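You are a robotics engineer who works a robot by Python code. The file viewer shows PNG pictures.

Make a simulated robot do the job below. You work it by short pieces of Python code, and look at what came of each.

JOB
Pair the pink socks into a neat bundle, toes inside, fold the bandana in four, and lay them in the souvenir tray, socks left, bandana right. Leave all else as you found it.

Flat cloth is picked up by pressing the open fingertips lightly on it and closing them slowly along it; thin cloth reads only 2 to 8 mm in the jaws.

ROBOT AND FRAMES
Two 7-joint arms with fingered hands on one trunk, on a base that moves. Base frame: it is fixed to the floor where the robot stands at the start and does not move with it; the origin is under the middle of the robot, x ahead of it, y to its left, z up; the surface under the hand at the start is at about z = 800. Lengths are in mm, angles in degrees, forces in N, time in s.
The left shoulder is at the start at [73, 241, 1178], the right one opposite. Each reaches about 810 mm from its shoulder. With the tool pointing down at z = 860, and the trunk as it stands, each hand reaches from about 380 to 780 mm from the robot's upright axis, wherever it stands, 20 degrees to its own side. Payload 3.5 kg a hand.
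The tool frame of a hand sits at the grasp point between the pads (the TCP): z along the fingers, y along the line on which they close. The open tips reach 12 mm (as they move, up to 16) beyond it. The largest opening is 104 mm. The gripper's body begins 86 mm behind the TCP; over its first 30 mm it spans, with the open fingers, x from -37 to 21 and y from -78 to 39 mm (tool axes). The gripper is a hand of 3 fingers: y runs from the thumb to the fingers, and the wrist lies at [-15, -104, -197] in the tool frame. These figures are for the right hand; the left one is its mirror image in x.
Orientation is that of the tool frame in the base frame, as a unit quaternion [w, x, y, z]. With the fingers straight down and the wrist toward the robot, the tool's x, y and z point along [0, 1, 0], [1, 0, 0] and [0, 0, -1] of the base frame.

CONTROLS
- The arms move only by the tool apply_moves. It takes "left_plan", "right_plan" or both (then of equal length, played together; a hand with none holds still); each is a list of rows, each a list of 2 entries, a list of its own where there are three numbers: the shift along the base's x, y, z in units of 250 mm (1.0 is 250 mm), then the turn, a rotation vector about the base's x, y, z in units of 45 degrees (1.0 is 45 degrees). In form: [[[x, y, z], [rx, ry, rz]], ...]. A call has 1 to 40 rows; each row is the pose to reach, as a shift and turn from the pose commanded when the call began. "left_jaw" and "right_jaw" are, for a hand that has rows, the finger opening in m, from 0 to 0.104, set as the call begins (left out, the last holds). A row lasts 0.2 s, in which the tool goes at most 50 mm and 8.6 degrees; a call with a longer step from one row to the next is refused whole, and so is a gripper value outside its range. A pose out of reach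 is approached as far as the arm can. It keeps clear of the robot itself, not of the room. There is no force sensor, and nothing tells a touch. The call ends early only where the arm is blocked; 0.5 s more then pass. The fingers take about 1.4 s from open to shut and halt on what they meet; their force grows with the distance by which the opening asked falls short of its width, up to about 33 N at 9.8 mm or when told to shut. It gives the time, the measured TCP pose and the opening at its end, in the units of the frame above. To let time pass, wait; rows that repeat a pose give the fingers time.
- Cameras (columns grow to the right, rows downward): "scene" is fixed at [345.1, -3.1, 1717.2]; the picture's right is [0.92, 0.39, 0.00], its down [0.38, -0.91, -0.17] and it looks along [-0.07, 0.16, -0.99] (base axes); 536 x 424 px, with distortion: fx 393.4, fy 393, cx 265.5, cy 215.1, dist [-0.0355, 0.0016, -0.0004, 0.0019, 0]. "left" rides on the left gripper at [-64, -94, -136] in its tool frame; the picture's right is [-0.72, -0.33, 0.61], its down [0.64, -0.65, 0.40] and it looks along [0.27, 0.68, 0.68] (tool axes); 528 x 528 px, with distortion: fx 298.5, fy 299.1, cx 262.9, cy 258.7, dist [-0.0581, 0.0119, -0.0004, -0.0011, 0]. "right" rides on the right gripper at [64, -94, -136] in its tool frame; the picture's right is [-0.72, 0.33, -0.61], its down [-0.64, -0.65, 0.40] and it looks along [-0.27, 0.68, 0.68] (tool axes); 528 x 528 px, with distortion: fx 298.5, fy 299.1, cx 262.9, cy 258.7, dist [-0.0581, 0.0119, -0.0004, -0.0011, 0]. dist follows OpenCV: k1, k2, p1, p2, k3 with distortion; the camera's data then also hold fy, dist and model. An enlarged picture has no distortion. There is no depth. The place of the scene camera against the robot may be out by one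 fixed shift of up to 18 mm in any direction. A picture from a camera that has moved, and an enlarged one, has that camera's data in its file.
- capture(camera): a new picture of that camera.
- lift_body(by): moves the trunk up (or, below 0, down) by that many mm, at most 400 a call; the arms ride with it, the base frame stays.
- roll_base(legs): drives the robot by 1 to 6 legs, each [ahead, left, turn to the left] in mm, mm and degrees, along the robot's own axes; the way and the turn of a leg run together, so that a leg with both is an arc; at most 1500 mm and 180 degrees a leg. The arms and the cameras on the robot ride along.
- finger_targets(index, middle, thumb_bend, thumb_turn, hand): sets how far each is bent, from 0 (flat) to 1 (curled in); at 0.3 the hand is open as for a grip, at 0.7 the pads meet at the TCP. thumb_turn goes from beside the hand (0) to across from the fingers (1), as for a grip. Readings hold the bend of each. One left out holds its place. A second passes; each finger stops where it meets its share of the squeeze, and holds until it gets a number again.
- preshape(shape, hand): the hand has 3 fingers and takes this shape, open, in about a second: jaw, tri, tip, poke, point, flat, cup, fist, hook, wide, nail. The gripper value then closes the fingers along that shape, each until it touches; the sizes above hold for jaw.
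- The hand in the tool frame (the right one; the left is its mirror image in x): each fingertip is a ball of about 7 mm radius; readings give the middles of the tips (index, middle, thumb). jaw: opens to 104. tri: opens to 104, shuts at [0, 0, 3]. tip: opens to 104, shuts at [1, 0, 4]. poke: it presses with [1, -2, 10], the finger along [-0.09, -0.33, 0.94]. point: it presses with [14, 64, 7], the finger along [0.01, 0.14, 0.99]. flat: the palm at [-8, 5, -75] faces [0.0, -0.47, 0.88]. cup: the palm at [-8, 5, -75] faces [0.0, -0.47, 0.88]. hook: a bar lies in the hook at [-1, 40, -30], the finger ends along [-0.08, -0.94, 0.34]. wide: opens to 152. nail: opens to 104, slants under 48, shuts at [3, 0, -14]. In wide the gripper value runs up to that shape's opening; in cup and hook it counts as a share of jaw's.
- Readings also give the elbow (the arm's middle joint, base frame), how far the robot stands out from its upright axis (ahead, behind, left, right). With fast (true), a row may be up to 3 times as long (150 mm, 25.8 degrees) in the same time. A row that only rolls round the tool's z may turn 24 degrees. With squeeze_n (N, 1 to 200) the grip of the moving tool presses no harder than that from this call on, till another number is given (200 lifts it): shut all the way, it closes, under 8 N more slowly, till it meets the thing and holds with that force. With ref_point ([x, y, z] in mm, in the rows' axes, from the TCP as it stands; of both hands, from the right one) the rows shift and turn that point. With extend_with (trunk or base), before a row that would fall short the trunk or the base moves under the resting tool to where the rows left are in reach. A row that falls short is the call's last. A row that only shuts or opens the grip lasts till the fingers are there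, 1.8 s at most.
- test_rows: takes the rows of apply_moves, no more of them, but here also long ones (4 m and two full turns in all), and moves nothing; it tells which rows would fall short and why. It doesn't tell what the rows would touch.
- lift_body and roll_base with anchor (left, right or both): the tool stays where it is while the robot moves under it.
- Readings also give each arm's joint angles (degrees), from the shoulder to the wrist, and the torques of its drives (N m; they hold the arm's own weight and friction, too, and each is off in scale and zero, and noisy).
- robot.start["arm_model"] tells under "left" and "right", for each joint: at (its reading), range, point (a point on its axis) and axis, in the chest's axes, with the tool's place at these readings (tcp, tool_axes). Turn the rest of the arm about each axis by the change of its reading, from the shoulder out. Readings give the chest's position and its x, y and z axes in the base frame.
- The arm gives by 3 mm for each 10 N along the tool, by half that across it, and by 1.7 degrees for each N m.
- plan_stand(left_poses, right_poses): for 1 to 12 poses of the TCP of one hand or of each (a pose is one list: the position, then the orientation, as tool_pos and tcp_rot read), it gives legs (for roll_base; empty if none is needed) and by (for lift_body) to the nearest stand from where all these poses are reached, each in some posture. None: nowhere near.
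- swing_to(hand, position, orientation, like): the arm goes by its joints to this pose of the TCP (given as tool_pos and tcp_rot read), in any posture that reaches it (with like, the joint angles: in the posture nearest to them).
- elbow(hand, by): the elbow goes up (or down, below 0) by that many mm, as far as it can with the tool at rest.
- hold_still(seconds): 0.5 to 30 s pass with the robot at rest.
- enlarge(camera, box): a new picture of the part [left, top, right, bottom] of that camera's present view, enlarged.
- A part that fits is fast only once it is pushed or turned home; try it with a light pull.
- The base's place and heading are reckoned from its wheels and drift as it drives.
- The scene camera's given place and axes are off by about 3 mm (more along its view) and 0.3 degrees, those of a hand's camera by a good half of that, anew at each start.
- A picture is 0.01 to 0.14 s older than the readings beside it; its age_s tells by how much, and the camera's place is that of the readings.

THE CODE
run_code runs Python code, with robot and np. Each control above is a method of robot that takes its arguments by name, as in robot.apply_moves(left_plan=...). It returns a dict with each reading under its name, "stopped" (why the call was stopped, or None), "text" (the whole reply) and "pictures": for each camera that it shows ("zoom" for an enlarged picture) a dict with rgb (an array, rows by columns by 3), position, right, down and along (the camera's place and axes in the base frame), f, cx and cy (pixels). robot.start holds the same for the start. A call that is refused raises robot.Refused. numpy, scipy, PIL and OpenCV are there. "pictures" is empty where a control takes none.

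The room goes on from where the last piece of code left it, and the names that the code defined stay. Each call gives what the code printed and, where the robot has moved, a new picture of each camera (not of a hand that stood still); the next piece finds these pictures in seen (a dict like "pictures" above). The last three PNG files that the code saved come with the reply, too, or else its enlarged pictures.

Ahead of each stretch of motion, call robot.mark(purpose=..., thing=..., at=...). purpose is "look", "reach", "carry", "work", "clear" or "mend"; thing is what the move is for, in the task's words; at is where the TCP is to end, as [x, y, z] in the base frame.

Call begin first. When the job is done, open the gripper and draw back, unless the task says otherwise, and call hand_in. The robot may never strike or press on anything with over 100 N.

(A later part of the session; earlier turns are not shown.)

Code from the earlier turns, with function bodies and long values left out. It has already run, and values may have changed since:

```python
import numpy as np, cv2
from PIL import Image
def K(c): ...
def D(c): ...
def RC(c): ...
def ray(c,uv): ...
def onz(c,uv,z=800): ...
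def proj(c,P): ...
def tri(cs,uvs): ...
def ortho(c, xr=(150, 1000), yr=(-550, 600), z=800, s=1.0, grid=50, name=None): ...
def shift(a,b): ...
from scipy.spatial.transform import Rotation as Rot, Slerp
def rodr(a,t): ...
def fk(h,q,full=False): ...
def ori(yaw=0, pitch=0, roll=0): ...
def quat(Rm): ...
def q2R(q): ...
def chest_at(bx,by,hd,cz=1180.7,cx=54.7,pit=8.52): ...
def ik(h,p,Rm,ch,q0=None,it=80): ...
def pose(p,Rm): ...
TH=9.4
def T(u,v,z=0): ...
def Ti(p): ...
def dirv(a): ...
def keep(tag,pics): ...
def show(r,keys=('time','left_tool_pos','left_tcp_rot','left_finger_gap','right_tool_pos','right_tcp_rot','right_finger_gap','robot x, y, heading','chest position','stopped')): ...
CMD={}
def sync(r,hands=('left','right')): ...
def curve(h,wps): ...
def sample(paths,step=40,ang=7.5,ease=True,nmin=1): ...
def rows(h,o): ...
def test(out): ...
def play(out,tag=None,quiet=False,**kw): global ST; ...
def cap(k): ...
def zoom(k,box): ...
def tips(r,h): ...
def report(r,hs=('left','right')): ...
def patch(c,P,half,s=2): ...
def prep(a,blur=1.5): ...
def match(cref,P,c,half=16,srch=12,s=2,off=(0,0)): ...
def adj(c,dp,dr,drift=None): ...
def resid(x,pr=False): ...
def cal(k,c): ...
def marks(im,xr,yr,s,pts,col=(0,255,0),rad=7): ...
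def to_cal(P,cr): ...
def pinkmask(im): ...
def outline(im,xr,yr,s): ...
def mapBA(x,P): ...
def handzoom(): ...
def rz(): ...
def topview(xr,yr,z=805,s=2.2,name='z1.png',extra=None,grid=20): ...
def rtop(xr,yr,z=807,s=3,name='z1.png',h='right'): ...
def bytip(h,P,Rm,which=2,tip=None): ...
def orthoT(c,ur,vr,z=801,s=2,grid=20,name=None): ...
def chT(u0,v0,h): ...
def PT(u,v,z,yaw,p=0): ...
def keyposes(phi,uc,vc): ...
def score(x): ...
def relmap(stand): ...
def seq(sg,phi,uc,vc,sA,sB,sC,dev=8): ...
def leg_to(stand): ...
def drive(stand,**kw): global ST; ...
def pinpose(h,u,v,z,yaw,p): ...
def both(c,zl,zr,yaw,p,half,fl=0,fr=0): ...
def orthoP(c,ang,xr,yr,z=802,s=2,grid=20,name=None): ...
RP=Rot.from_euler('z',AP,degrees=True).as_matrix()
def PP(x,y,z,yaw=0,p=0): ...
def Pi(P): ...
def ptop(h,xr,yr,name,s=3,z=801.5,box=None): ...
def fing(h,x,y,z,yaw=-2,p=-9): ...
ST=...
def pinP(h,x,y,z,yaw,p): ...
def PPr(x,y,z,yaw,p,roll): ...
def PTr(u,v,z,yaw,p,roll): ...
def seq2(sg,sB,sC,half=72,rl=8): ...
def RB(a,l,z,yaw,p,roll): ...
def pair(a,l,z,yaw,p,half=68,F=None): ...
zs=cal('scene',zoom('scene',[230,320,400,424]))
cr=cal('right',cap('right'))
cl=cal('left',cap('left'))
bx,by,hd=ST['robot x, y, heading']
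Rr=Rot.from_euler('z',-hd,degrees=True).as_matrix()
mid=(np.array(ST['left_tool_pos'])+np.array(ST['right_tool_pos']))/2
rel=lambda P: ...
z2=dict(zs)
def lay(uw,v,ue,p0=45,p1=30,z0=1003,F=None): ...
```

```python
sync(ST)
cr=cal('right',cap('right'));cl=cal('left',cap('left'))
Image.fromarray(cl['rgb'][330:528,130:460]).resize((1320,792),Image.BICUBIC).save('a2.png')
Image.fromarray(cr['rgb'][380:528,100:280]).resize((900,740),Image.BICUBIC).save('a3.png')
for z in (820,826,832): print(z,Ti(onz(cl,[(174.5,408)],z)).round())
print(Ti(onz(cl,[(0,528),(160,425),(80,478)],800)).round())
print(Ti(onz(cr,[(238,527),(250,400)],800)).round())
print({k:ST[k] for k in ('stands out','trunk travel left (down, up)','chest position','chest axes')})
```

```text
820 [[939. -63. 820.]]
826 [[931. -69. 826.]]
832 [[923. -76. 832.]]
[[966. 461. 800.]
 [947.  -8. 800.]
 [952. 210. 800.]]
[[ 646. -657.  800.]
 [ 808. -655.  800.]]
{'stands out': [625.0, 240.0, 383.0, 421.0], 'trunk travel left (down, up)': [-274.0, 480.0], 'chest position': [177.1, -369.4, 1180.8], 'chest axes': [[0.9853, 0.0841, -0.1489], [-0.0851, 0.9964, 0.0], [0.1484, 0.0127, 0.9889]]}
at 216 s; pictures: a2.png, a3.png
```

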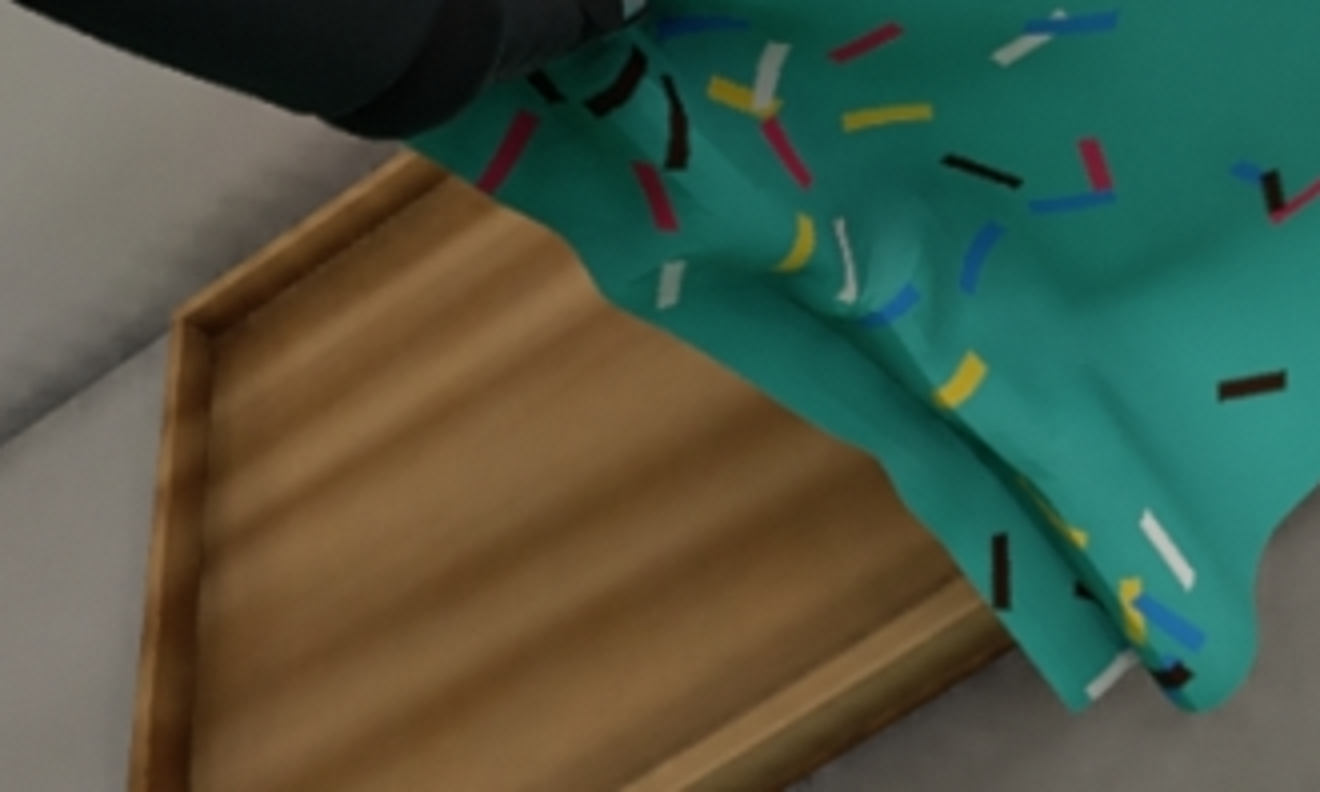

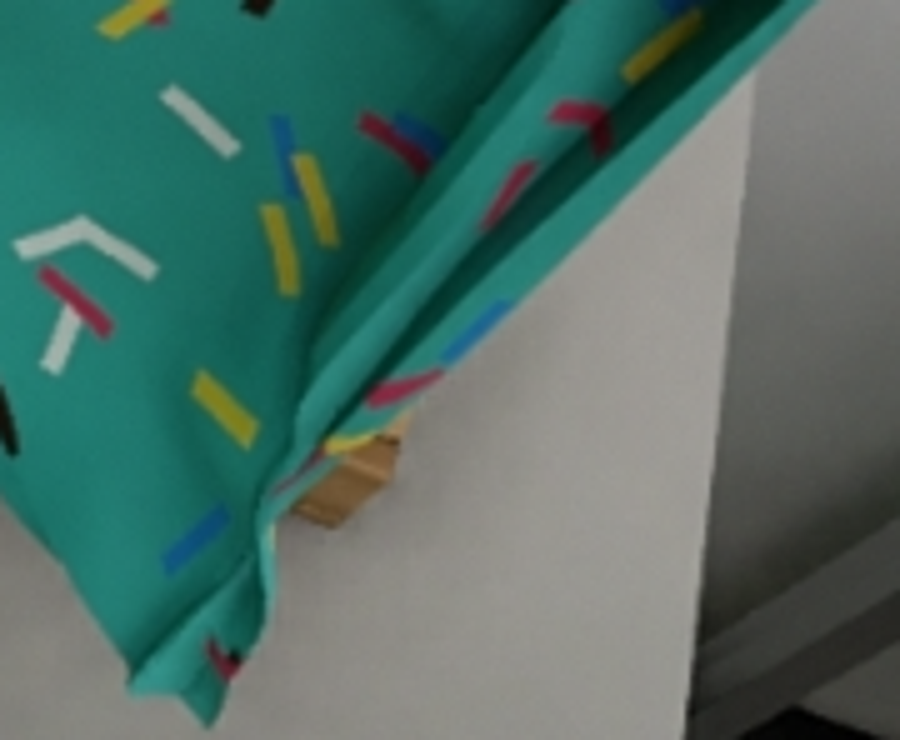

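```python
B=onz(cr,[(166.6,485.2)],800)[0];print('near right bottom',Ti(B).round())
for z in (820,825,830,835,840): print(z,Ti(onz(cr,[(179,475)],z)).round())
L=lambda x,y:(x/4+130-.4,y/4+330-.4)
print('near outer bottom',Ti(onz(cl,[L(775,790),L(1012,645)],800)).round().tolist())
for z in (825,830,835):
    print(z,'near rim outer',Ti(onz(cl,[L(683,790),L(985,608)],z)).round().tolist(),'inner',Ti(onz(cl,[L(620,790),L(955,577)],z)).round().tolist())
    print(z,'far-left rim outer',Ti(onz(cl,[L(174,318),L(405,150),L(128,790)],z)).round().tolist())
for z in (804,808,812): print(z,'floor',Ti(onz(cl,[L(214,337),L(447,172),L(190,790)],z)).round().tolist())
for uw in (900,925):
  W=lay(uw,-435,712,45)
  out={'left':[w[0] for w in W],'right':[w[1] for w in W]}
  test(out)
r=robot.plan_stand(left_poses=[list(W[i][0][0])+list(np.roll(Rot.from_matrix(W[i][0][1]).as_quat(),1)) for i in (1,2,4,7)],right_poses=[list(W[i][1][0])+list(np.roll(Rot.from_matrix(W[i][1][1]).as_quat(),1)) for i in (1,2,4,7)])
print(r['text'])
```

```text
near right bottom [ 660. -566.  800.]
820 [[ 664. -569.  820.]]
825 [[ 661. -568.  825.]]
830 [[ 659. -566.  830.]]
835 [[ 657. -564.  835.]]
840 [[ 654. -562.  840.]]
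near outer bottom [[663.0, -266.0, 800.0], [663.0, -338.0, 800.0]]
825 near rim outer [[663.0, -253.0, 825.0], [661.0, -341.0, 825.0]] inner [[670.0, -236.0, 825.0], [670.0, -338.0, 825.0]]
825 far-left rim outer [[932.0, -65.0, 825.0], [936.0, -200.0, 825.0], [744.0, -63.0, 825.0]]
830 near rim outer [[660.0, -255.0, 830.0], [659.0, -342.0, 830.0]] inner [[668.0, -239.0, 830.0], [668.0, -339.0, 830.0]]
830 far-left rim outer [[926.0, -70.0, 830.0], [930.0, -203.0, 830.0], [740.0, -68.0, 830.0]]
835 near rim outer [[658.0, -257.0, 835.0], [656.0, -343.0, 835.0]] inner [[665.0, -241.0, 835.0], [665.0, -340.0, 835.0]]
835 far-left rim outer [[919.0, -75.0, 835.0], [923.0, -206.0, 835.0], [737.0, -74.0, 835.0]]
804 floor [[931.0, -71.0, 804.0], [933.0, -208.0, 804.0], [747.0, -70.0, 804.0]]
808 floor [[926.0, -74.0, 808.0], [928.0, -210.0, 808.0], [744.0, -74.0, 808.0]]
812 floor [[921.0, -78.0, 812.0], [923.0, -212.0, 812.0], [741.0, -78.0, 812.0]]
8 rows: right hand would fall short: row 2, 3 (row 2: the arm is stretched; short by 9.0 mm and 1.0 degrees; another posture of the arm reaches the last pose; with extend_with the robot looks for a place from which the rows are in reach)
left fingertips at the last pose, as now bent (base frame): [[772.0, -250.0, 830.0], [767.0, -235.0, 827.0], [758.0, -247.0, 824.0]]
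right fingertips at the last pose, as now bent (base frame): [[792.0, -371.0, 828.0], [793.0, -388.0, 826.0], [782.0, -379.0, 824.0]]
8 rows: left hand would fall short: row 2, 3 (row 2: the arm is stretched; short by 12.0 mm and 1.0 degrees; another posture of the arm reaches the last pose; with extend_with the robot looks for a place from which the rows are in reach)
right hand would fall short: row 2, 3 (row 2: the arm is stretched; short by 38.0 mm and 3.0 degrees; another posture of the arm reaches the last pose; with extend_with the robot looks for a place from which the rows are in reach)
left fingertips at the last pose, as now bent (base frame): [[772.0, -250.0, 830.0], [767.0, -235.0, 827.0], [758.0, -247.0, 824.0]]
right fingertips at the last pose, as now bent (base frame): [[792.0, -371.0, 828.0], [793.0, -388.0, 826.0], [782.0, -379.0, 824.0]]
legs: []
by: -200.0
at 216 s; pictures: scene
```

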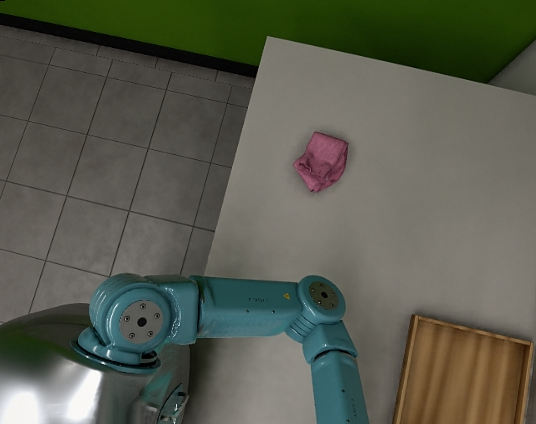

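```python
W=lay(925,-436,712,46)
for st in ((100,-348,-5),(100,-348,-3),(100,-348,-1),(95,-350,-3)):
    f=relmap(st)
    out={'left':[f(*w[0]) for w in W],'right':[f(*w[1]) for w in W]}
    r=robot.test_rows(**{h+'_plan':rows(h,o) for h,o in out.items()});print(st,[l[:110] for l in r['text'].split('\n') if 'fingertips' not in l])
```

```text
(100, -348, -5) ['every row is in reach']
(100, -348, -3) ['every row is in reach']
(100, -348, -1) ['left hand would fall short: row 2, 3 (row 2: the arm is stretched; short by 5.0 mm and 0.0 degrees; another po']
(95, -350, -3) ['every row is in reach']
at 216 s; pictures: scene
```

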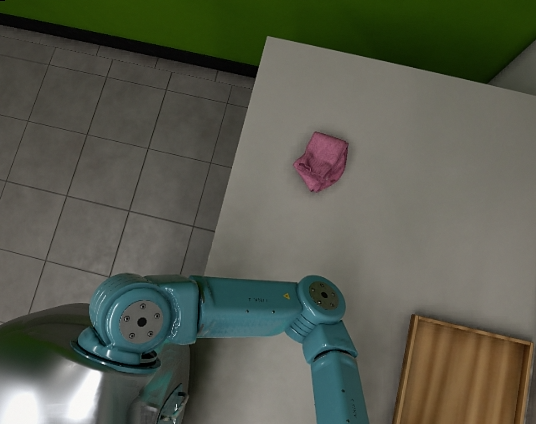

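```python
robot.mark(purpose='carry',thing='bandana to the right half of the souvenir tray',at=list(T(880,-504,1032)))
r=drive((100,-348,-4))
sync(ST)
if not r['stopped']:
    W=[pair(780,-435,1050,-1,33,F=PTr),pair(880,-436,1032,0,44,F=PTr)]
    out=sample({'left':[w[0] for w in W],'right':[w[1] for w in W]},step=24,ang=5)
    test(out)
    r=play(out)
print(Ti(np.array(ST['left_tool_pos'])).round(1),Ti(np.array(ST['right_tool_pos'])).round(1))
```

```text
[35.261280009507146, 43.716937654332646, 0.5]
base [156.1, -325.8, 5.2] [ 101. -347.    0.] -4.2
t 217.9 stopped None chest [209.5, -321.6, 1179.7]
  left [ 736.9 -211.1 1052.9] err [-0.9 -0.   0.4] ang 0.1 gap 3.2 tips [[-4.9, 7.4, 4.2], [10.9, 4.3, 3.0], [0.6, -6.0, 2.0]] 
     q [63.2, 18.0, -44.1, 112.4, 15.1, -90.0, 53.5] tau [9.64, 0.5, 3.43, 2.03, -0.79, 0.61, 0.08] elb [ 448.  -57. 1023.]
  right [ 749.7 -344.7 1052.1] err [ 0.4  1.7 -0.6] ang 0.1 gap 0.0 tips [[6.3, 6.7, 4.5], [-11.7, 3.6, 3.0], [-0.5, -5.0, 2.1]] 
     q [70.1, 25.5, -53.2, 113.3, 20.8, -86.9, 62.9] tau [12.73, -0.78, 5.08, 2.27, -0.55, 0.42, 0.21] elb [ 404. -720. 1058.]
10 rows: every row is in reach
left fingertips at the last pose, as now bent (base frame): [[937.0, -224.0, 1035.0], [934.0, -208.0, 1032.0], [926.0, -220.0, 1027.0]]
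right fingertips at the last pose, as now bent (base frame): [[958.0, -345.0, 1034.0], [959.0, -363.0, 1032.0], [949.0, -353.0, 1027.0]]
t 220.8 stopped None chest [209.9, -321.1, 1179.7]
  left [ 928.8 -219.5 1032.5] err [ 0.5 -0.2  0.5] ang 0.3 gap 0.0 tips [[-4.9, 7.4, 4.2], [10.6, 4.1, 2.0], [0.2, -5.1, 2.5]] 
     q [70.2, 3.3, -50.0, 60.7, -14.9, -43.1, 65.7] tau [11.5, 0.08, 3.27, 2.96, -0.81, 0.22, 0.07] elb [ 464. -137. 1048.]
  right [ 952.7 -353.  1032.9] err [2.2 0.5 0.9] ang 0.1 gap 0.0 tips [[4.3, 7.5, 4.7], [-9.8, 3.1, 1.7], [1.3, -5.2, 2.1]] 
     q [71.2, 16.0, -51.5, 63.5, 4.8, -30.0, 54.2] tau [15.38, 0.09, 4.85, 3.66, -0.33, 0.45, 0.18] elb [ 421. -672. 1058.]
[ 880.5 -368.2 1032.5] [ 882.3 -503.9 1032.9]
at 221 s; pictures: scene, right, left
```

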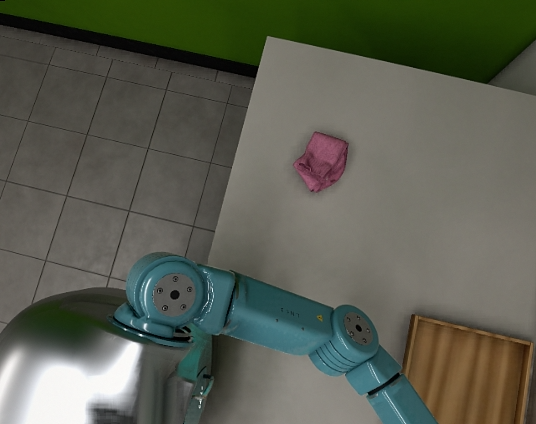

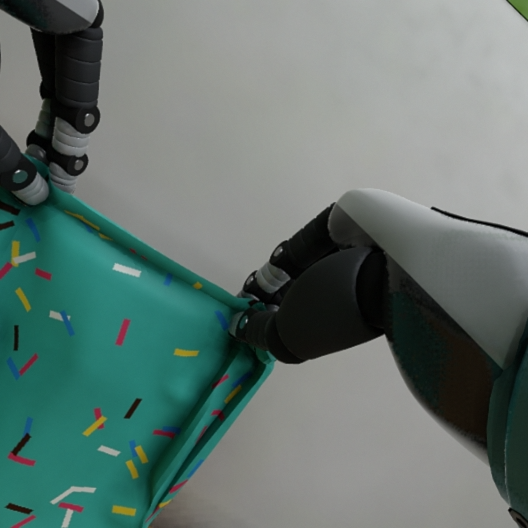

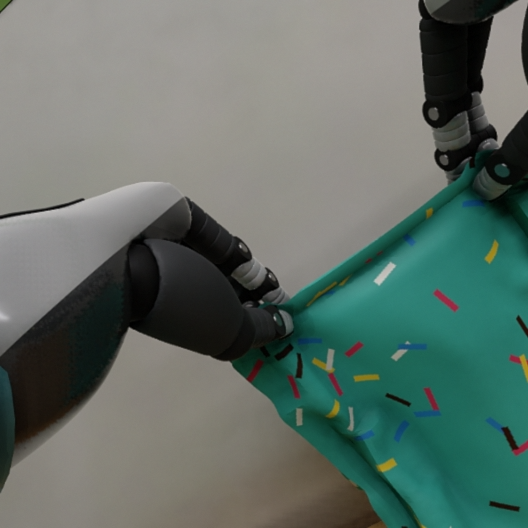

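```python
cr=cal('right',cap('right'));cl=cal('left',cap('left'))
mid=Ti((np.array(ST['left_tool_pos'])+np.array(ST['right_tool_pos']))/2)
for n,a,b in [('dark',(18,509),(504,505)),('redV',(10,457),(514,452)),('red',(123,332),(446,300)),('white top',(126,270),(385,273)),('yellow',(186,353),(491,252))]:
    P,e=tri([cr,cl],[a,b]);print(n,(Ti(P)-mid).round(),e)
for h,c in (('left',cl),('right',cr)):
    print(h,[proj(c,T(u,v,z))[0].round().tolist() for u,v,z in ((860,-436,845),(860,-340,845),(860,-530,845),(927,-436,826))])
zs=cal('scene',zoom('scene',[380,300,536,424]))
Image.fromarray(zs['rgb']).save('a1.png')
```

```text
dark [ 275.    2. -540.] [array([ 0.5, -0.7]), array([0.5, 0.6])]
redV [ -12.    1. -139.] [array([-0.5,  0.6]), array([-0.5, -0.7])]
red [ -8. -13. -44.] [array([-0.8,  1.1]), array([-0.9, -1.1])]
white top [ -2.   5. -15.] [array([-0.4,  0.7]), array([-0.5, -0.7])]
yellow [ -1. -49. -38.] [array([-0.4,  0.7]), array([-0.7, -0.7])]
left [[572.0, 532.0], [415.0, 602.0], [765.0, 455.0], [503.0, 461.0]]
right [[-47.0, 540.0], [-248.0, 464.0], [108.0, 606.0], [23.0, 467.0]]
at 222 s; pictures: a1.png
```

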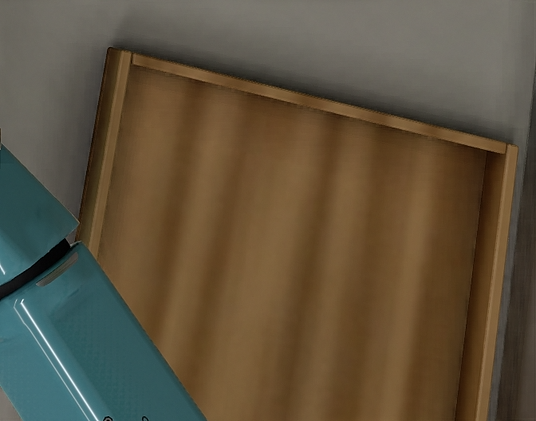

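```python
def pr(u,v,zl,zr,p,half=68):
    return PTr(u,v+half,zl,0,p,-10),PTr(u,v-half,zr,0,p,10)
V=-436
W=[pr(905,V,1018,1016,46),pr(922,V,1004,1000,46),pr(914,V,996,990,45),pr(886,V,991,984,41),pr(855,V,984,978,35)]
out=sample({'left':[w[0] for w in W],'right':[w[1] for w in W]},step=11,ang=4)
test(out)
print([Ti(p).round().tolist() for p,_ in out['right']])
robot.mark(purpose='carry',thing='bandana, lay it in the right half of the tray',at=list(T(710,V-68,826)))
r=play(out)
```

```text
13 rows: every row is in reach
left fingertips at the last pose, as now bent (base frame): [[913.0, -230.0, 985.0], [908.0, -212.0, 983.0], [901.0, -225.0, 979.0]]
right fingertips at the last pose, as now bent (base frame): [[933.0, -350.0, 979.0], [933.0, -367.0, 977.0], [922.0, -357.0, 973.0]]
[[885.0, -504.0, 1030.0], [894.0, -504.0, 1024.0], [902.0, -504.0, 1018.0], [911.0, -504.0, 1011.0], [920.0, -504.0, 1004.0], [920.0, -504.0, 996.0], [912.0, -504.0, 989.0], [902.0, -504.0, 987.0], [891.0, -504.0, 985.0], [881.0, -504.0, 983.0], [870.0, -504.0, 981.0], [860.0, -504.0, 979.0], [855.0, -504.0, 978.0]]
t 225.3 stopped None chest [210.6, -322.5, 1179.6]
  left [ 904.5 -223.8  982.9] err [ 0.9 -0.4 -1.1] ang 0.3 gap 0.0 tips [[-7.4, 6.8, 5.5], [10.7, 3.5, 2.4], [-0.7, -6.0, 3.4]] 
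     q [70.5, 6.8, -57.6, 64.6, -3.8, -49.9, 67.4] tau [12.27, -0.72, 3.19, 2.45, -0.65, 0.36, 0.03] elb [ 467. -119. 1051.]
  right [ 926.  -357.7  978.5] err [ 0.2 -0.1  0.5] ang 0.1 gap 0.0 tips [[4.3, 7.5, 4.7], [-9.8, 3.1, 1.7], [1.0, -6.3, 2.2]] 
     q [69.3, 18.8, -55.7, 67.6, 11.9, -36.2, 53.5] tau [15.33, -0.8, 4.53, 3.67, -0.36, 0.47, 0.18] elb [ 415. -685. 1048.]
at 225 s; pictures: scene, right, left
```

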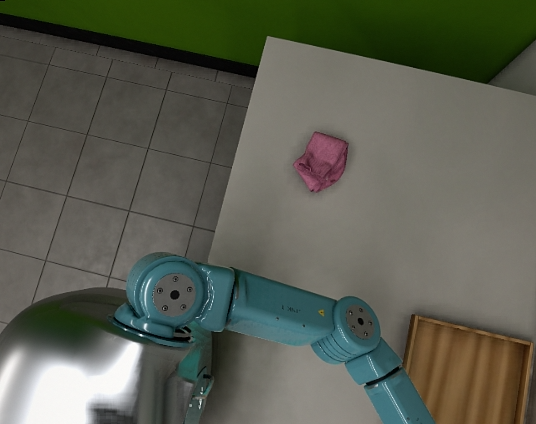

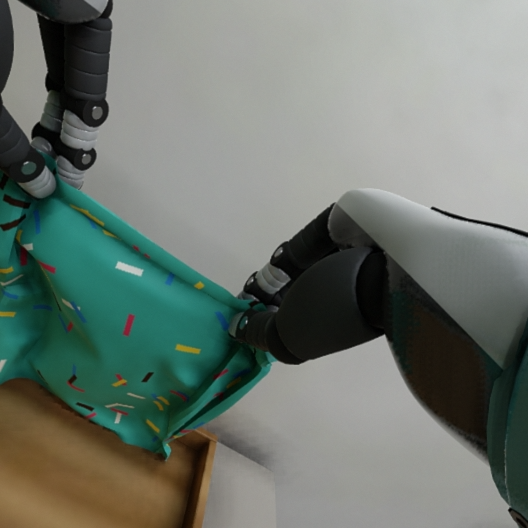

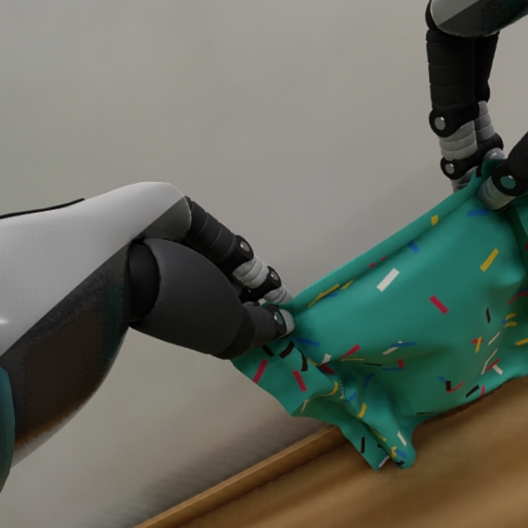

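```python
zl=cal('left',zoom('left',[270,300,528,528]));zr=cal('right',zoom('right',[0,300,258,528]))
Image.fromarray(zl['rgb']).resize((1056,1056),Image.BICUBIC).save('a1.png');Image.fromarray(zr['rgb']).resize((1056,1056),Image.BICUBIC).save('a2.png')
cl=cal('left',cap('left'));cr=cal('right',cap('right'))
print('R corner',Ti(onz(cr,[(164,459),(125,443),(80,414),(35,381)],809)).round().tolist())
print('L corner',Ti(onz(cl,[(377,469),(408,467),(418,427),(470,402),(520,375)],809)).round().tolist())
print('tray',Ti(onz(cr,[(216,440),(202,527)],826)).round().tolist(),Ti(onz(cl,[(135,527),(335,425)],826)).round().tolist())
```

```text
R corner [[896.0, -530.0, 809.0], [892.0, -493.0, 809.0], [895.0, -449.0, 809.0], [901.0, -403.0, 809.0]]
L corner [[882.0, -352.0, 809.0], [872.0, -375.0, 809.0], [898.0, -398.0, 809.0], [894.0, -444.0, 809.0], [893.0, -488.0, 809.0]]
tray [[925.0, -567.0, 826.0], [847.0, -568.0, 826.0]] [[930.0, -73.0, 826.0], [926.0, -333.0, 826.0]]
at 231 s; pictures: a1.png, a2.png
```

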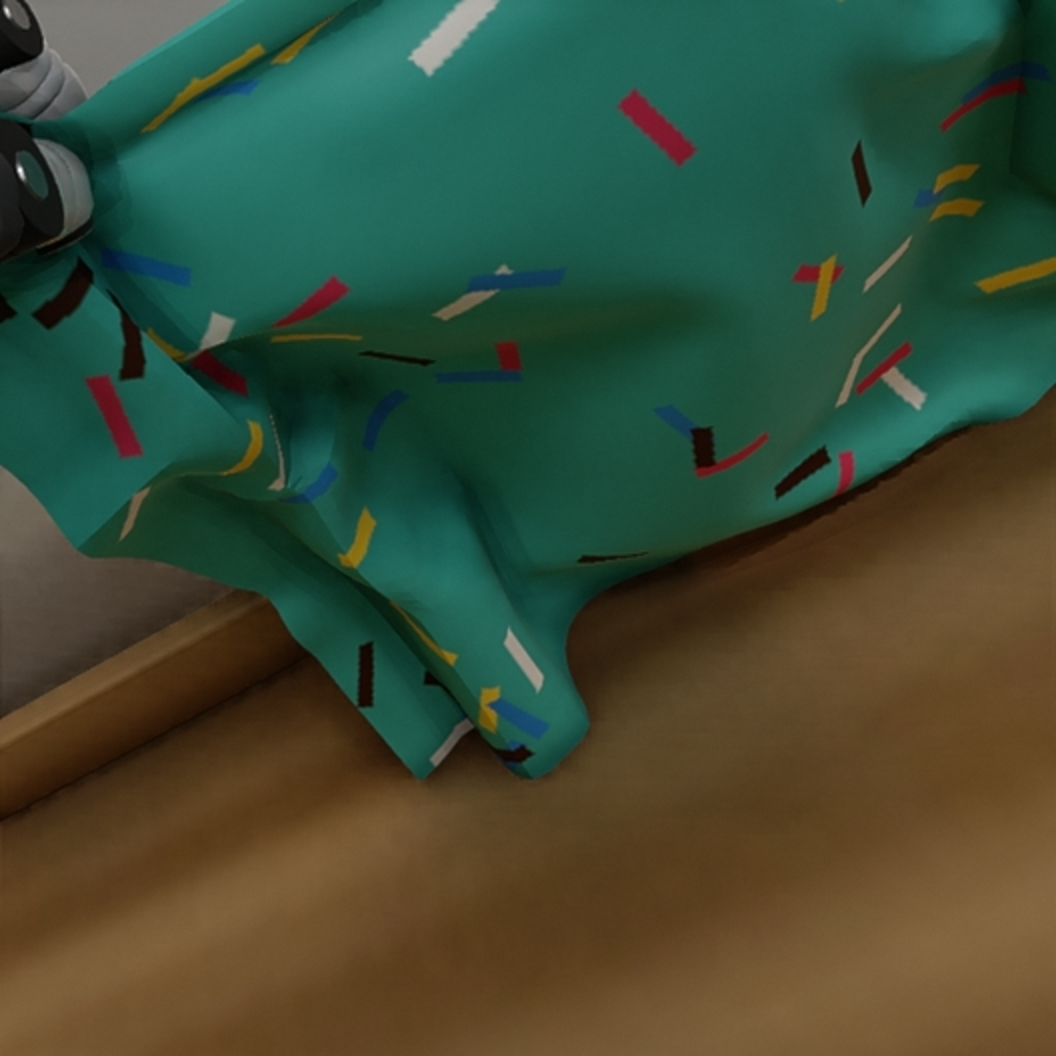

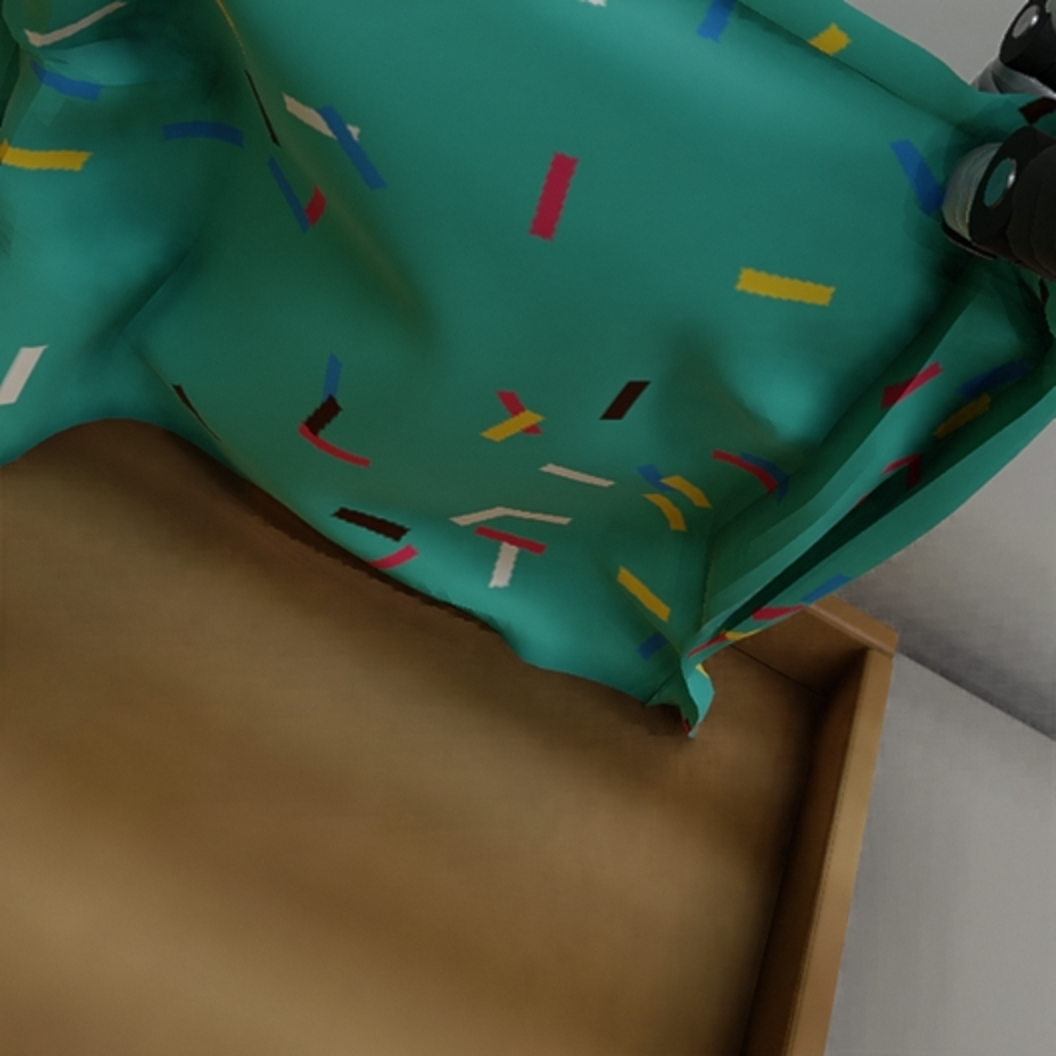

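```python
sx=zl['rgb'].shape[1]/1056;sy=zl['rgb'].shape[0]/1056
print(zl['rgb'].shape,zr['rgb'].shape)
def tz(a,b):
    P,e=tri([zl,zr],[(a[0]*sx,a[1]*sy),(b[0]*sx,b[1]*sy)]);return Ti(P).round(),np.round(e,1).tolist()
for n,a,b in [('white bulge',(523,660),(22,373)),('yellow',(357,540),(45,158)),('blue',(385,420),(203,132)),('blue2',(315,485),(65,80)),('dark low',(613,557),(195,412)),('redV',(700,472),(303,430)),('dark2',(803,472),(371,524)),('red/yellow',(822,280),(517,418)),('chevron',(857,357),(500,512)),('red',(657,127),(554,196)),('red/blue',(508,357),(315,207)),('red pleat',(983,100),(745,468))]:
    print(n,*tz(a,b))
```

```text
(528, 528, 3) (528, 528, 3)
white bulge [ 879. -383.  828.] [[-1.1, -2.1], [-2.2, 1.9]]
yellow [ 875. -372.  874.] [[-0.7, -1.4], [-1.5, 1.2]]
blue [ 883. -388.  887.] [[-1.0, -2.0], [-1.9, 1.7]]
blue2 [ 866. -373.  897.] [[-0.8, -1.6], [-1.7, 1.3]]
dark low [ 891. -409.  825.] [[-0.8, -1.4], [-1.3, 1.3]]
redV [ 878. -431.  848.] [[-0.8, -1.2], [-1.1, 1.2]]
dark2 [ 891. -450.  822.] [[-0.9, -1.2], [-1.0, 1.2]]
red/yellow [ 865. -462.  884.] [[-1.5, -1.9], [-1.5, 1.9]]
chevron [ 892. -470.  839.] [[-0.6, -0.7], [-0.6, 0.8]]
red [ 850. -449.  935.] [[-1.3, -1.8], [-1.4, 1.7]]
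red/blue [ 874. -413.  893.] [[-0.8, -1.3], [-1.2, 1.2]]
red pleat [ 874. -501.  891.] [[-1.2, -1.2], [-0.9, 1.3]]
at 231 s; pictures: none, as the robot has not moved
```

```python
def pr2(ul,zl_,ur,zr_,p,v=V,half=68):
    yaw=np.degrees(np.arctan2(ur-ul,2*half))
    return PTr(ul,v+half+.5,zl_,yaw,p,-10),PTr(ur,v-half,zr_,yaw,p,10)
W=[pr2(815,972,819,961,34),pr2(770,930,776,921,33),pr2(748,903,754,896,32)]
out=sample({'left':[w[0] for w in W],'right':[w[1] for w in W]},step=15,ang=4)
test(out)
r=play(out)
cl=cal('left',cap('left'));cr=cal('right',cap('right'))
```

```text
11 rows: every row is in reach
left fingertips at the last pose, as now bent (base frame): [[808.0, -246.0, 904.0], [802.0, -229.0, 902.0], [795.0, -243.0, 898.0]]
right fingertips at the last pose, as now bent (base frame): [[833.0, -367.0, 897.0], [833.0, -383.0, 895.0], [822.0, -374.0, 892.0]]
t 238.1 stopped None chest [210.6, -322.5, 1179.7]
  left [ 797.8 -240.7  902.9] err [-0.2 -0.3 -0.1] ang 0.3 gap 0.0 tips [[-7.4, 6.8, 5.5], [10.7, 3.5, 2.4], [-0.7, -6.0, 3.4]] 
     q [54.2, 12.9, -61.5, 88.8, -15.8, -65.4, 76.1] tau [9.83, -0.58, 3.48, 2.64, -0.85, 0.23, 0.01] elb [419. -89. 977.]
  right [ 827.1 -375.6  896.9] err [ 0.9 -1.5  0.9] ang 0.3 gap 0.0 tips [[4.3, 7.5, 4.7], [-9.8, 3.1, 1.7], [1.0, -6.3, 2.2]] 
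     q [51.5, 29.3, -54.3, 91.4, 2.2, -41.1, 60.9] tau [12.65, 0.28, 4.81, 3.33, -0.36, 0.34, 0.13] elb [ 348. -735.  988.]
at 238 s; pictures: scene, right, left
```

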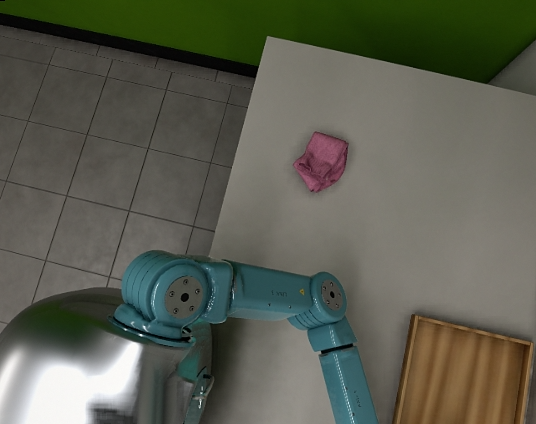

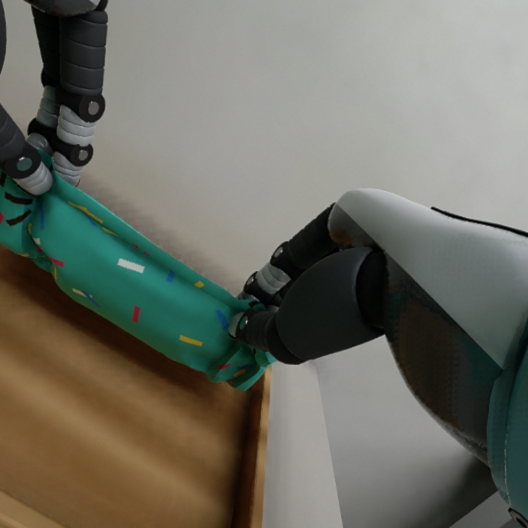

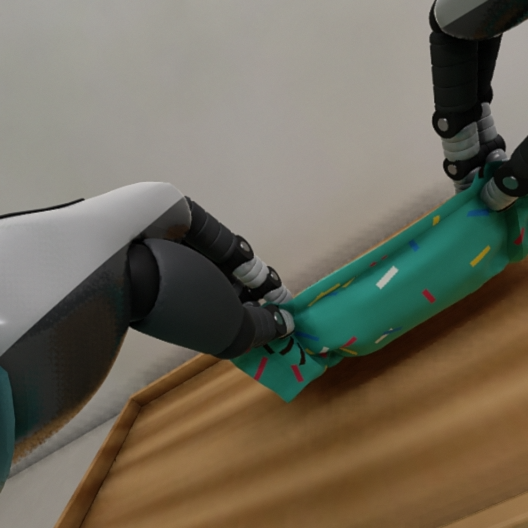

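```python
W=[pr2(727,874,733,869,32),pr2(710,848,714,846,32),pr2(703,834,707,834,32)]
out=sample({'left':[w[0] for w in W],'right':[w[1] for w in W]},step=14,ang=4)
test(out)
r=play(out)
zs=cal('scene',zoom('scene',[380,300,536,424]))
```

```text
7 rows: every row is in reach
left fingertips at the last pose, as now bent (base frame): [[763.0, -254.0, 835.0], [758.0, -236.0, 833.0], [751.0, -250.0, 829.0]]
right fingertips at the last pose, as now bent (base frame): [[787.0, -374.0, 835.0], [787.0, -391.0, 833.0], [776.0, -381.0, 830.0]]
t 240.0 stopped None chest [210.6, -322.5, 1179.8]
  left [ 754.2 -246.7  834.3] err [0.6 1.  0.3] ang 0.3 gap 0.0 tips [[-7.4, 6.8, 5.5], [10.7, 3.5, 2.4], [-0.7, -6.0, 3.4]] 
     q [46.2, 14.9, -66.8, 90.1, -25.5, -63.6, 84.8] tau [8.1, -0.8, 3.13, 2.78, -0.99, 0.12, 0.1] elb [384. -76. 948.]
  right [ 779.6 -383.3  835.1] err [-0.2 -1.5  1.1] ang 0.2 gap 0.0 tips [[4.3, 7.5, 4.7], [-9.8, 3.1, 1.7], [1.0, -6.3, 2.2]] 
     q [38.6, 29.6, -51.3, 95.4, -10.7, -38.9, 66.0] tau [10.88, 0.92, 4.83, 3.96, -0.4, 0.32, 0.13] elb [ 298. -730.  951.]
at 240 s; pictures: scene, right, left, 410_zoom.png
```

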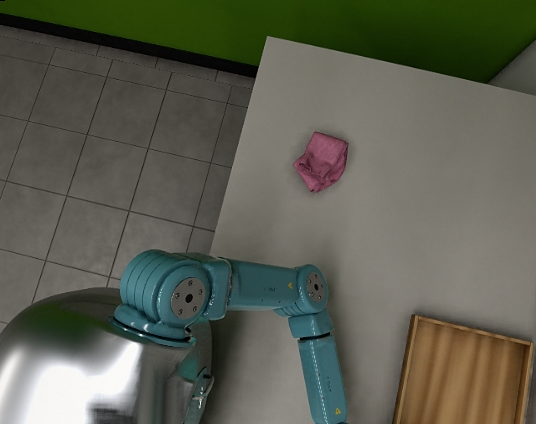

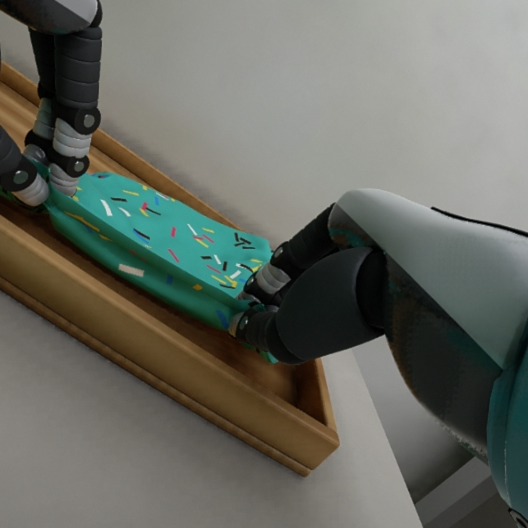

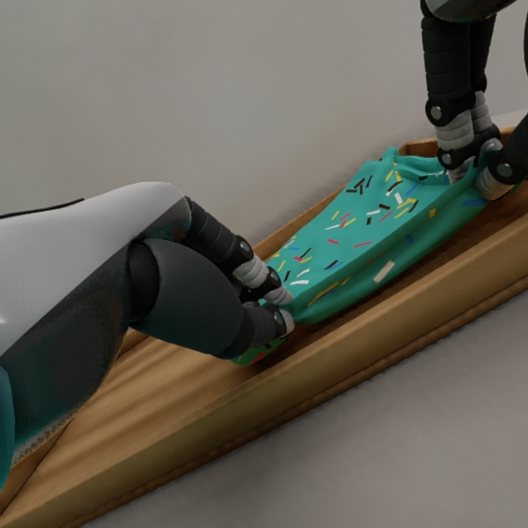

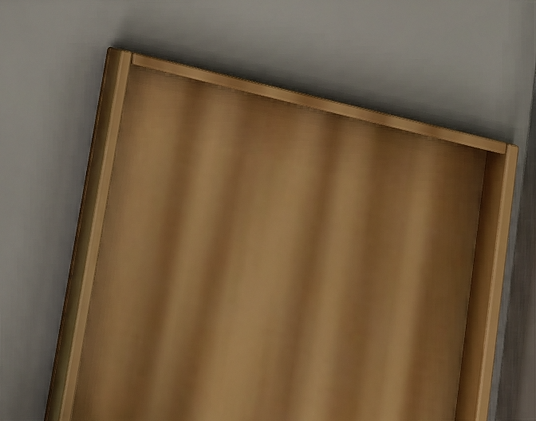

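```python
W=[pr2(708,838,712,838,31),pr2(713,846,717,846,29),pr2(714,866,718,866,24),pr2(712,915,715,915,12),pr2(715,960,715,960,4)]
A=sample({'left':[w[0] for w in W[:3]],'right':[w[1] for w in W[:3]]},step=8,ang=3,ease=False)
keep=dict(CMD)
for h in A: CMD[h]=A[h][-1]
B=sample({'left':[w[0] for w in W[3:]],'right':[w[1] for w in W[3:]]},step=24,ang=6,ease=False)
CMD.update(keep)
out={h:A[h]+B[h] for h in A}
test(out)
robot.mark(purpose='clear',thing='bandana',at=list(out['right'][-1][0]))
r=play(out,left_jaw=.034,right_jaw=.034,squeeze_n=200)
cl=cal('left',cap('left'));cr=cal('right',cap('right'))
orthoT(cl,(640,960),(-600,-280),813,3,20,'a1.png');orthoT(cr,(640,960),(-600,-280),813,3,20,'a2.png')
```

```text
9 rows: every row is in reach
left fingertips at the last pose, as now bent (base frame): [[774.0, -252.0, 957.0], [768.0, -235.0, 956.0], [760.0, -248.0, 957.0]]
right fingertips at the last pose, as now bent (base frame): [[794.0, -373.0, 957.0], [793.0, -390.0, 957.0], [782.0, -380.0, 958.0]]
t 242.6 stopped None chest [210.3, -322.3, 1180.1]
  left [ 765.4 -245.5  960.2] err [-0.   0.3  0.2] ang 0.4 gap 31.6 tips [[-5.9, 23.9, 3.7], [10.6, 23.6, 5.1], [-0.3, -25.8, 3.0]] 
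     q [67.3, 10.2, -51.5, 88.0, 23.0, -87.1, 58.8] tau [11.02, -0.47, 3.41, 2.37, -0.48, 0.44, 0.03] elb [ 460. -102. 1036.]
  right [ 788.  -379.2  960.1] err [0.3 1.3 0.1] ang 0.3 gap 33.4 tips [[5.5, 24.1, 3.8], [-10.8, 24.5, 3.5], [-0.3, -25.2, 3.1]] 
     q [70.2, 27.9, -54.6, 92.1, 40.5, -75.4, 49.3] tau [14.35, 0.06, 6.15, 2.89, -0.29, 0.42, 0.17] elb [ 399. -730. 1060.]
at 243 s; pictures: scene, right, left, a1.png, a2.png
```

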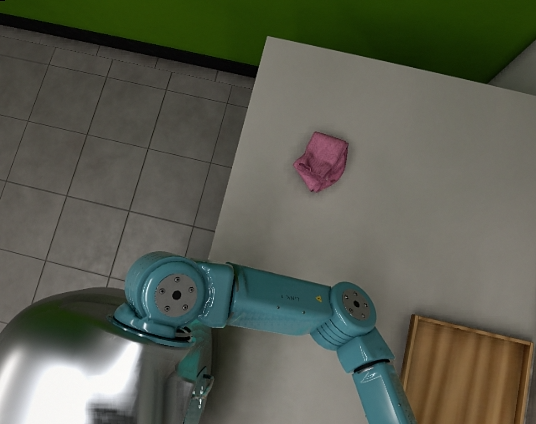

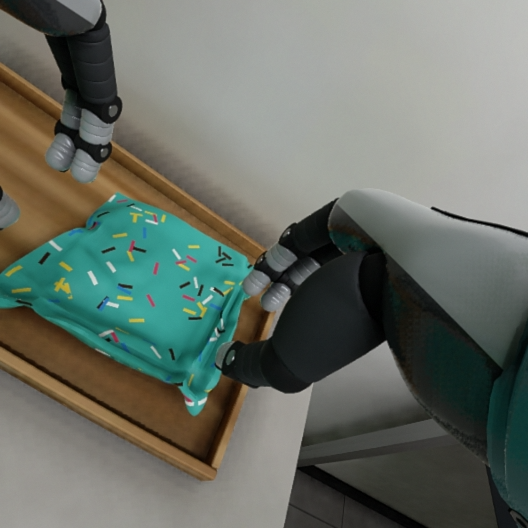

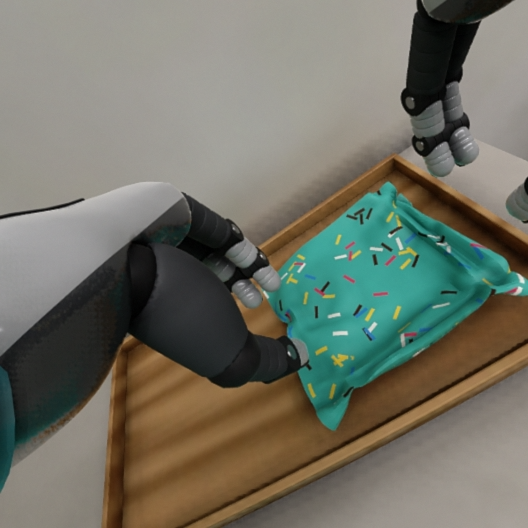

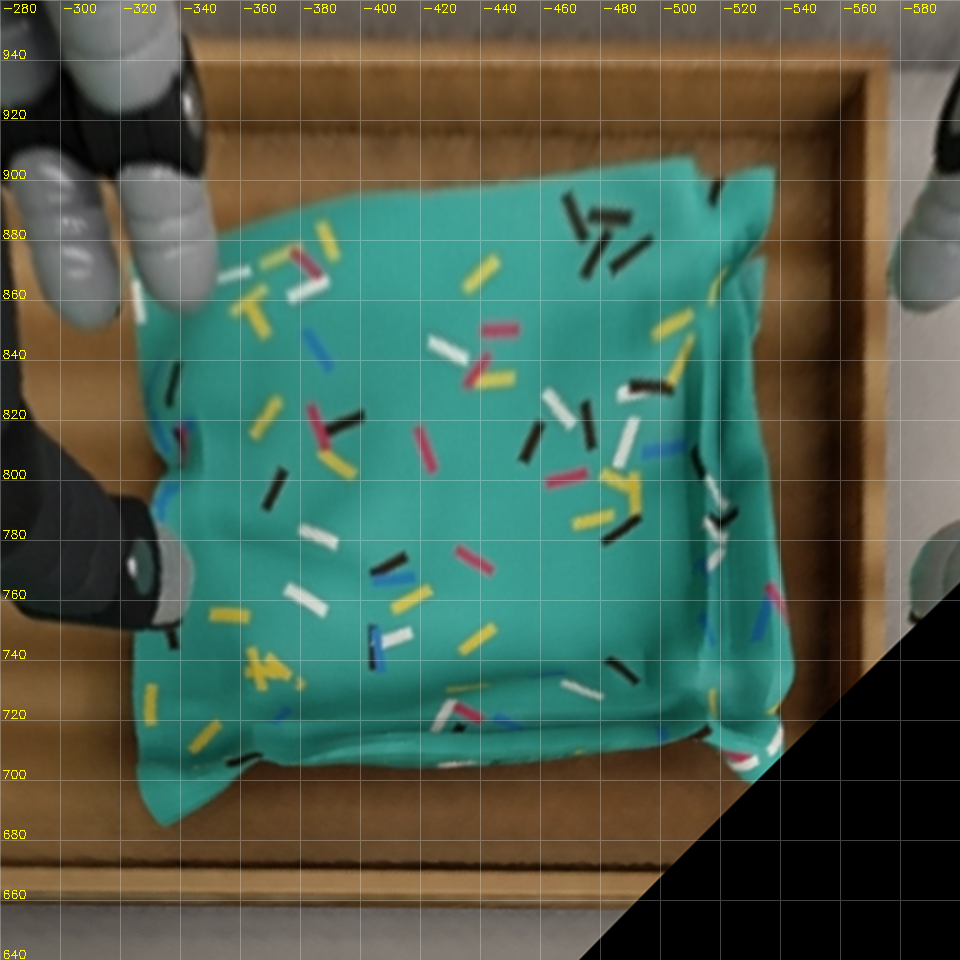

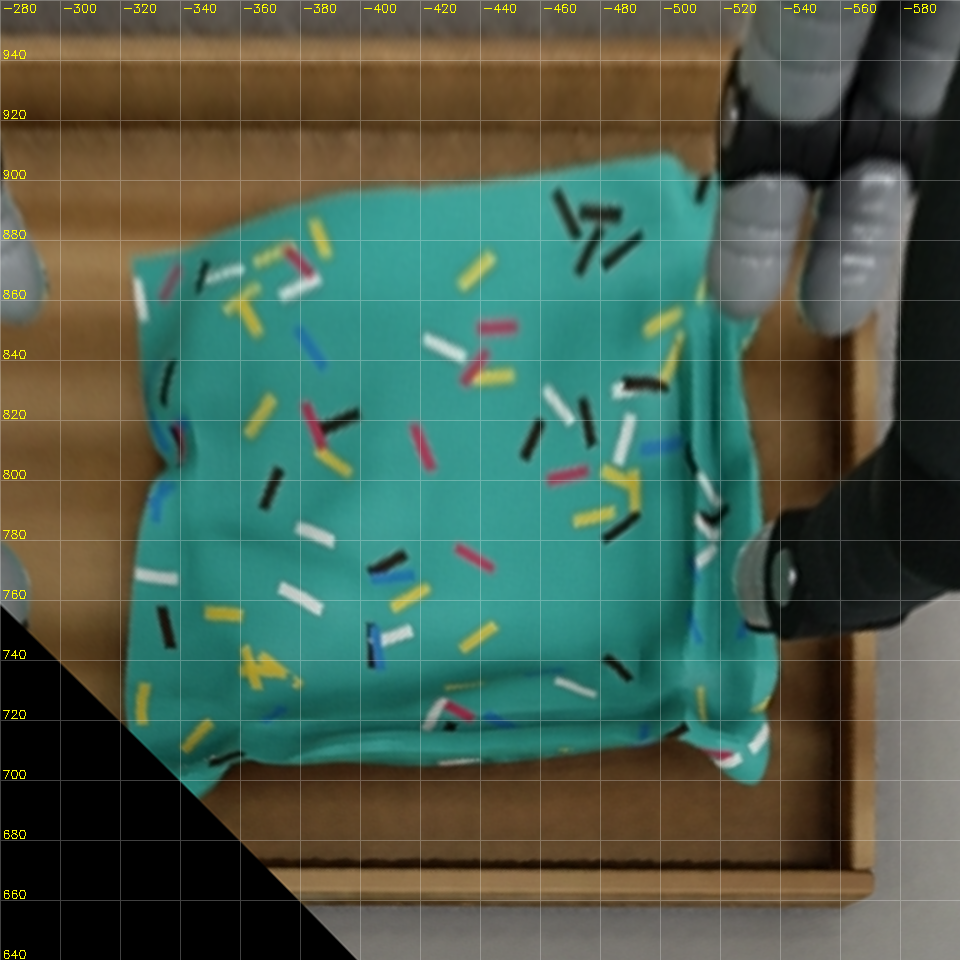

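```python
zl=cal('left',zoom('left',[260,170,528,440]));zr=cal('right',zoom('right',[0,170,268,440]))
Image.fromarray(zl['rgb']).resize((1056,1056),Image.BICUBIC).save('a1.png');Image.fromarray(zr['rgb']).resize((1056,1056),Image.BICUBIC).save('a2.png')
import cv2
ur,vr=(670,920),(-570,-310)
zz=np.arange(802,860,1.)
def rect(c,z,s=2):
    U,Vv=np.meshgrid(np.arange(ur[1],ur[0],-1/s),np.arange(vr[1],vr[0],-1/s),indexing='ij')
    th=np.radians(TH);X=np.c_[(U*np.cos(th)-Vv*np.sin(th)).ravel(),(U*np.sin(th)+Vv*np.cos(th)).ravel(),np.full(U.size,z)]
    uv=proj(c,X).reshape(U.shape+(2,)).astype(np.float32)
    im=cv2.remap(c['rgb'],uv[...,0],uv[...,1],cv2.INTER_LINEAR).astype(np.float32)
    return im-cv2.GaussianBlur(im,(0,0),10)
print(T(100,0,0))
S=[]
for z in zz:
    a,b=rect(zl,z),rect(zr,z)
    bl=lambda m:cv2.GaussianBlur(m.sum(2),(0,0),9)
    S.append(bl(a*b)/np.sqrt(bl(a*a)*bl(b*b)+50))
S=np.array(S);H=zz[S.argmax(0)];Q=S.max(0)
print('v   ',' '.join('%4d'%(vr[1]-j/2) for j in range(20,520,40)))
for i in range(20,500,30): print(int(ur[1]-i/2),' ',' '.join('%4d'%(H[i,j]-800) if Q[i,j]>.75 else '   .' for j in range(20,520,40)))
topview((260,450),(200,410),z=820,s=4,name='a3.png');
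```

```text
[98.65721616 16.33259622  0.        ]
v    -320 -340 -360 -380 -400 -420 -440 -460 -480 -500 -520 -540 -560
910      .    .    .    7    .    .    .    .    .    .    .    .    .
895      .    .   12   19    .    2    6    .    .    .    .    .    .
880      .    .   23   32   19   16   20   19    .   30    .    .    .
865      .    .   33   44   23   31   23   22   26    .    .    .    .
850      6    .   22   57   59   46   27   14   22   31    .    .    .
835     10   22   22   19   20   10   17    8   30   33   25    .    2
820     10   22   23   19   24   15   10   11   11    .   27   21    2
805      .   15   21   17   14   14   13   13    .   19   22   23    .
790      .   21   18   19   15   15    5    9    .   13   21    .    .
775      .    .   15   11   18   14    5    .   19   20    .    .    .
760      .    .   20   15   15   19   11    .    .   28    .    .    .
745      .    .   21   16   13   13   16   16   13   32    .    .    .
730     22   23   20   17   13   24    .   16   13   33   31    .    .
715      .   26   27   24   34   27   23   21   19    .   31   31    .
700      .    .    .    2    2    2    2   40   44    .    .    .    .
685      .    .    .   36   40   34   39   57   59   11    .    .    .
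at 243 s; pictures: a1.png, a2.png, a3.png
```

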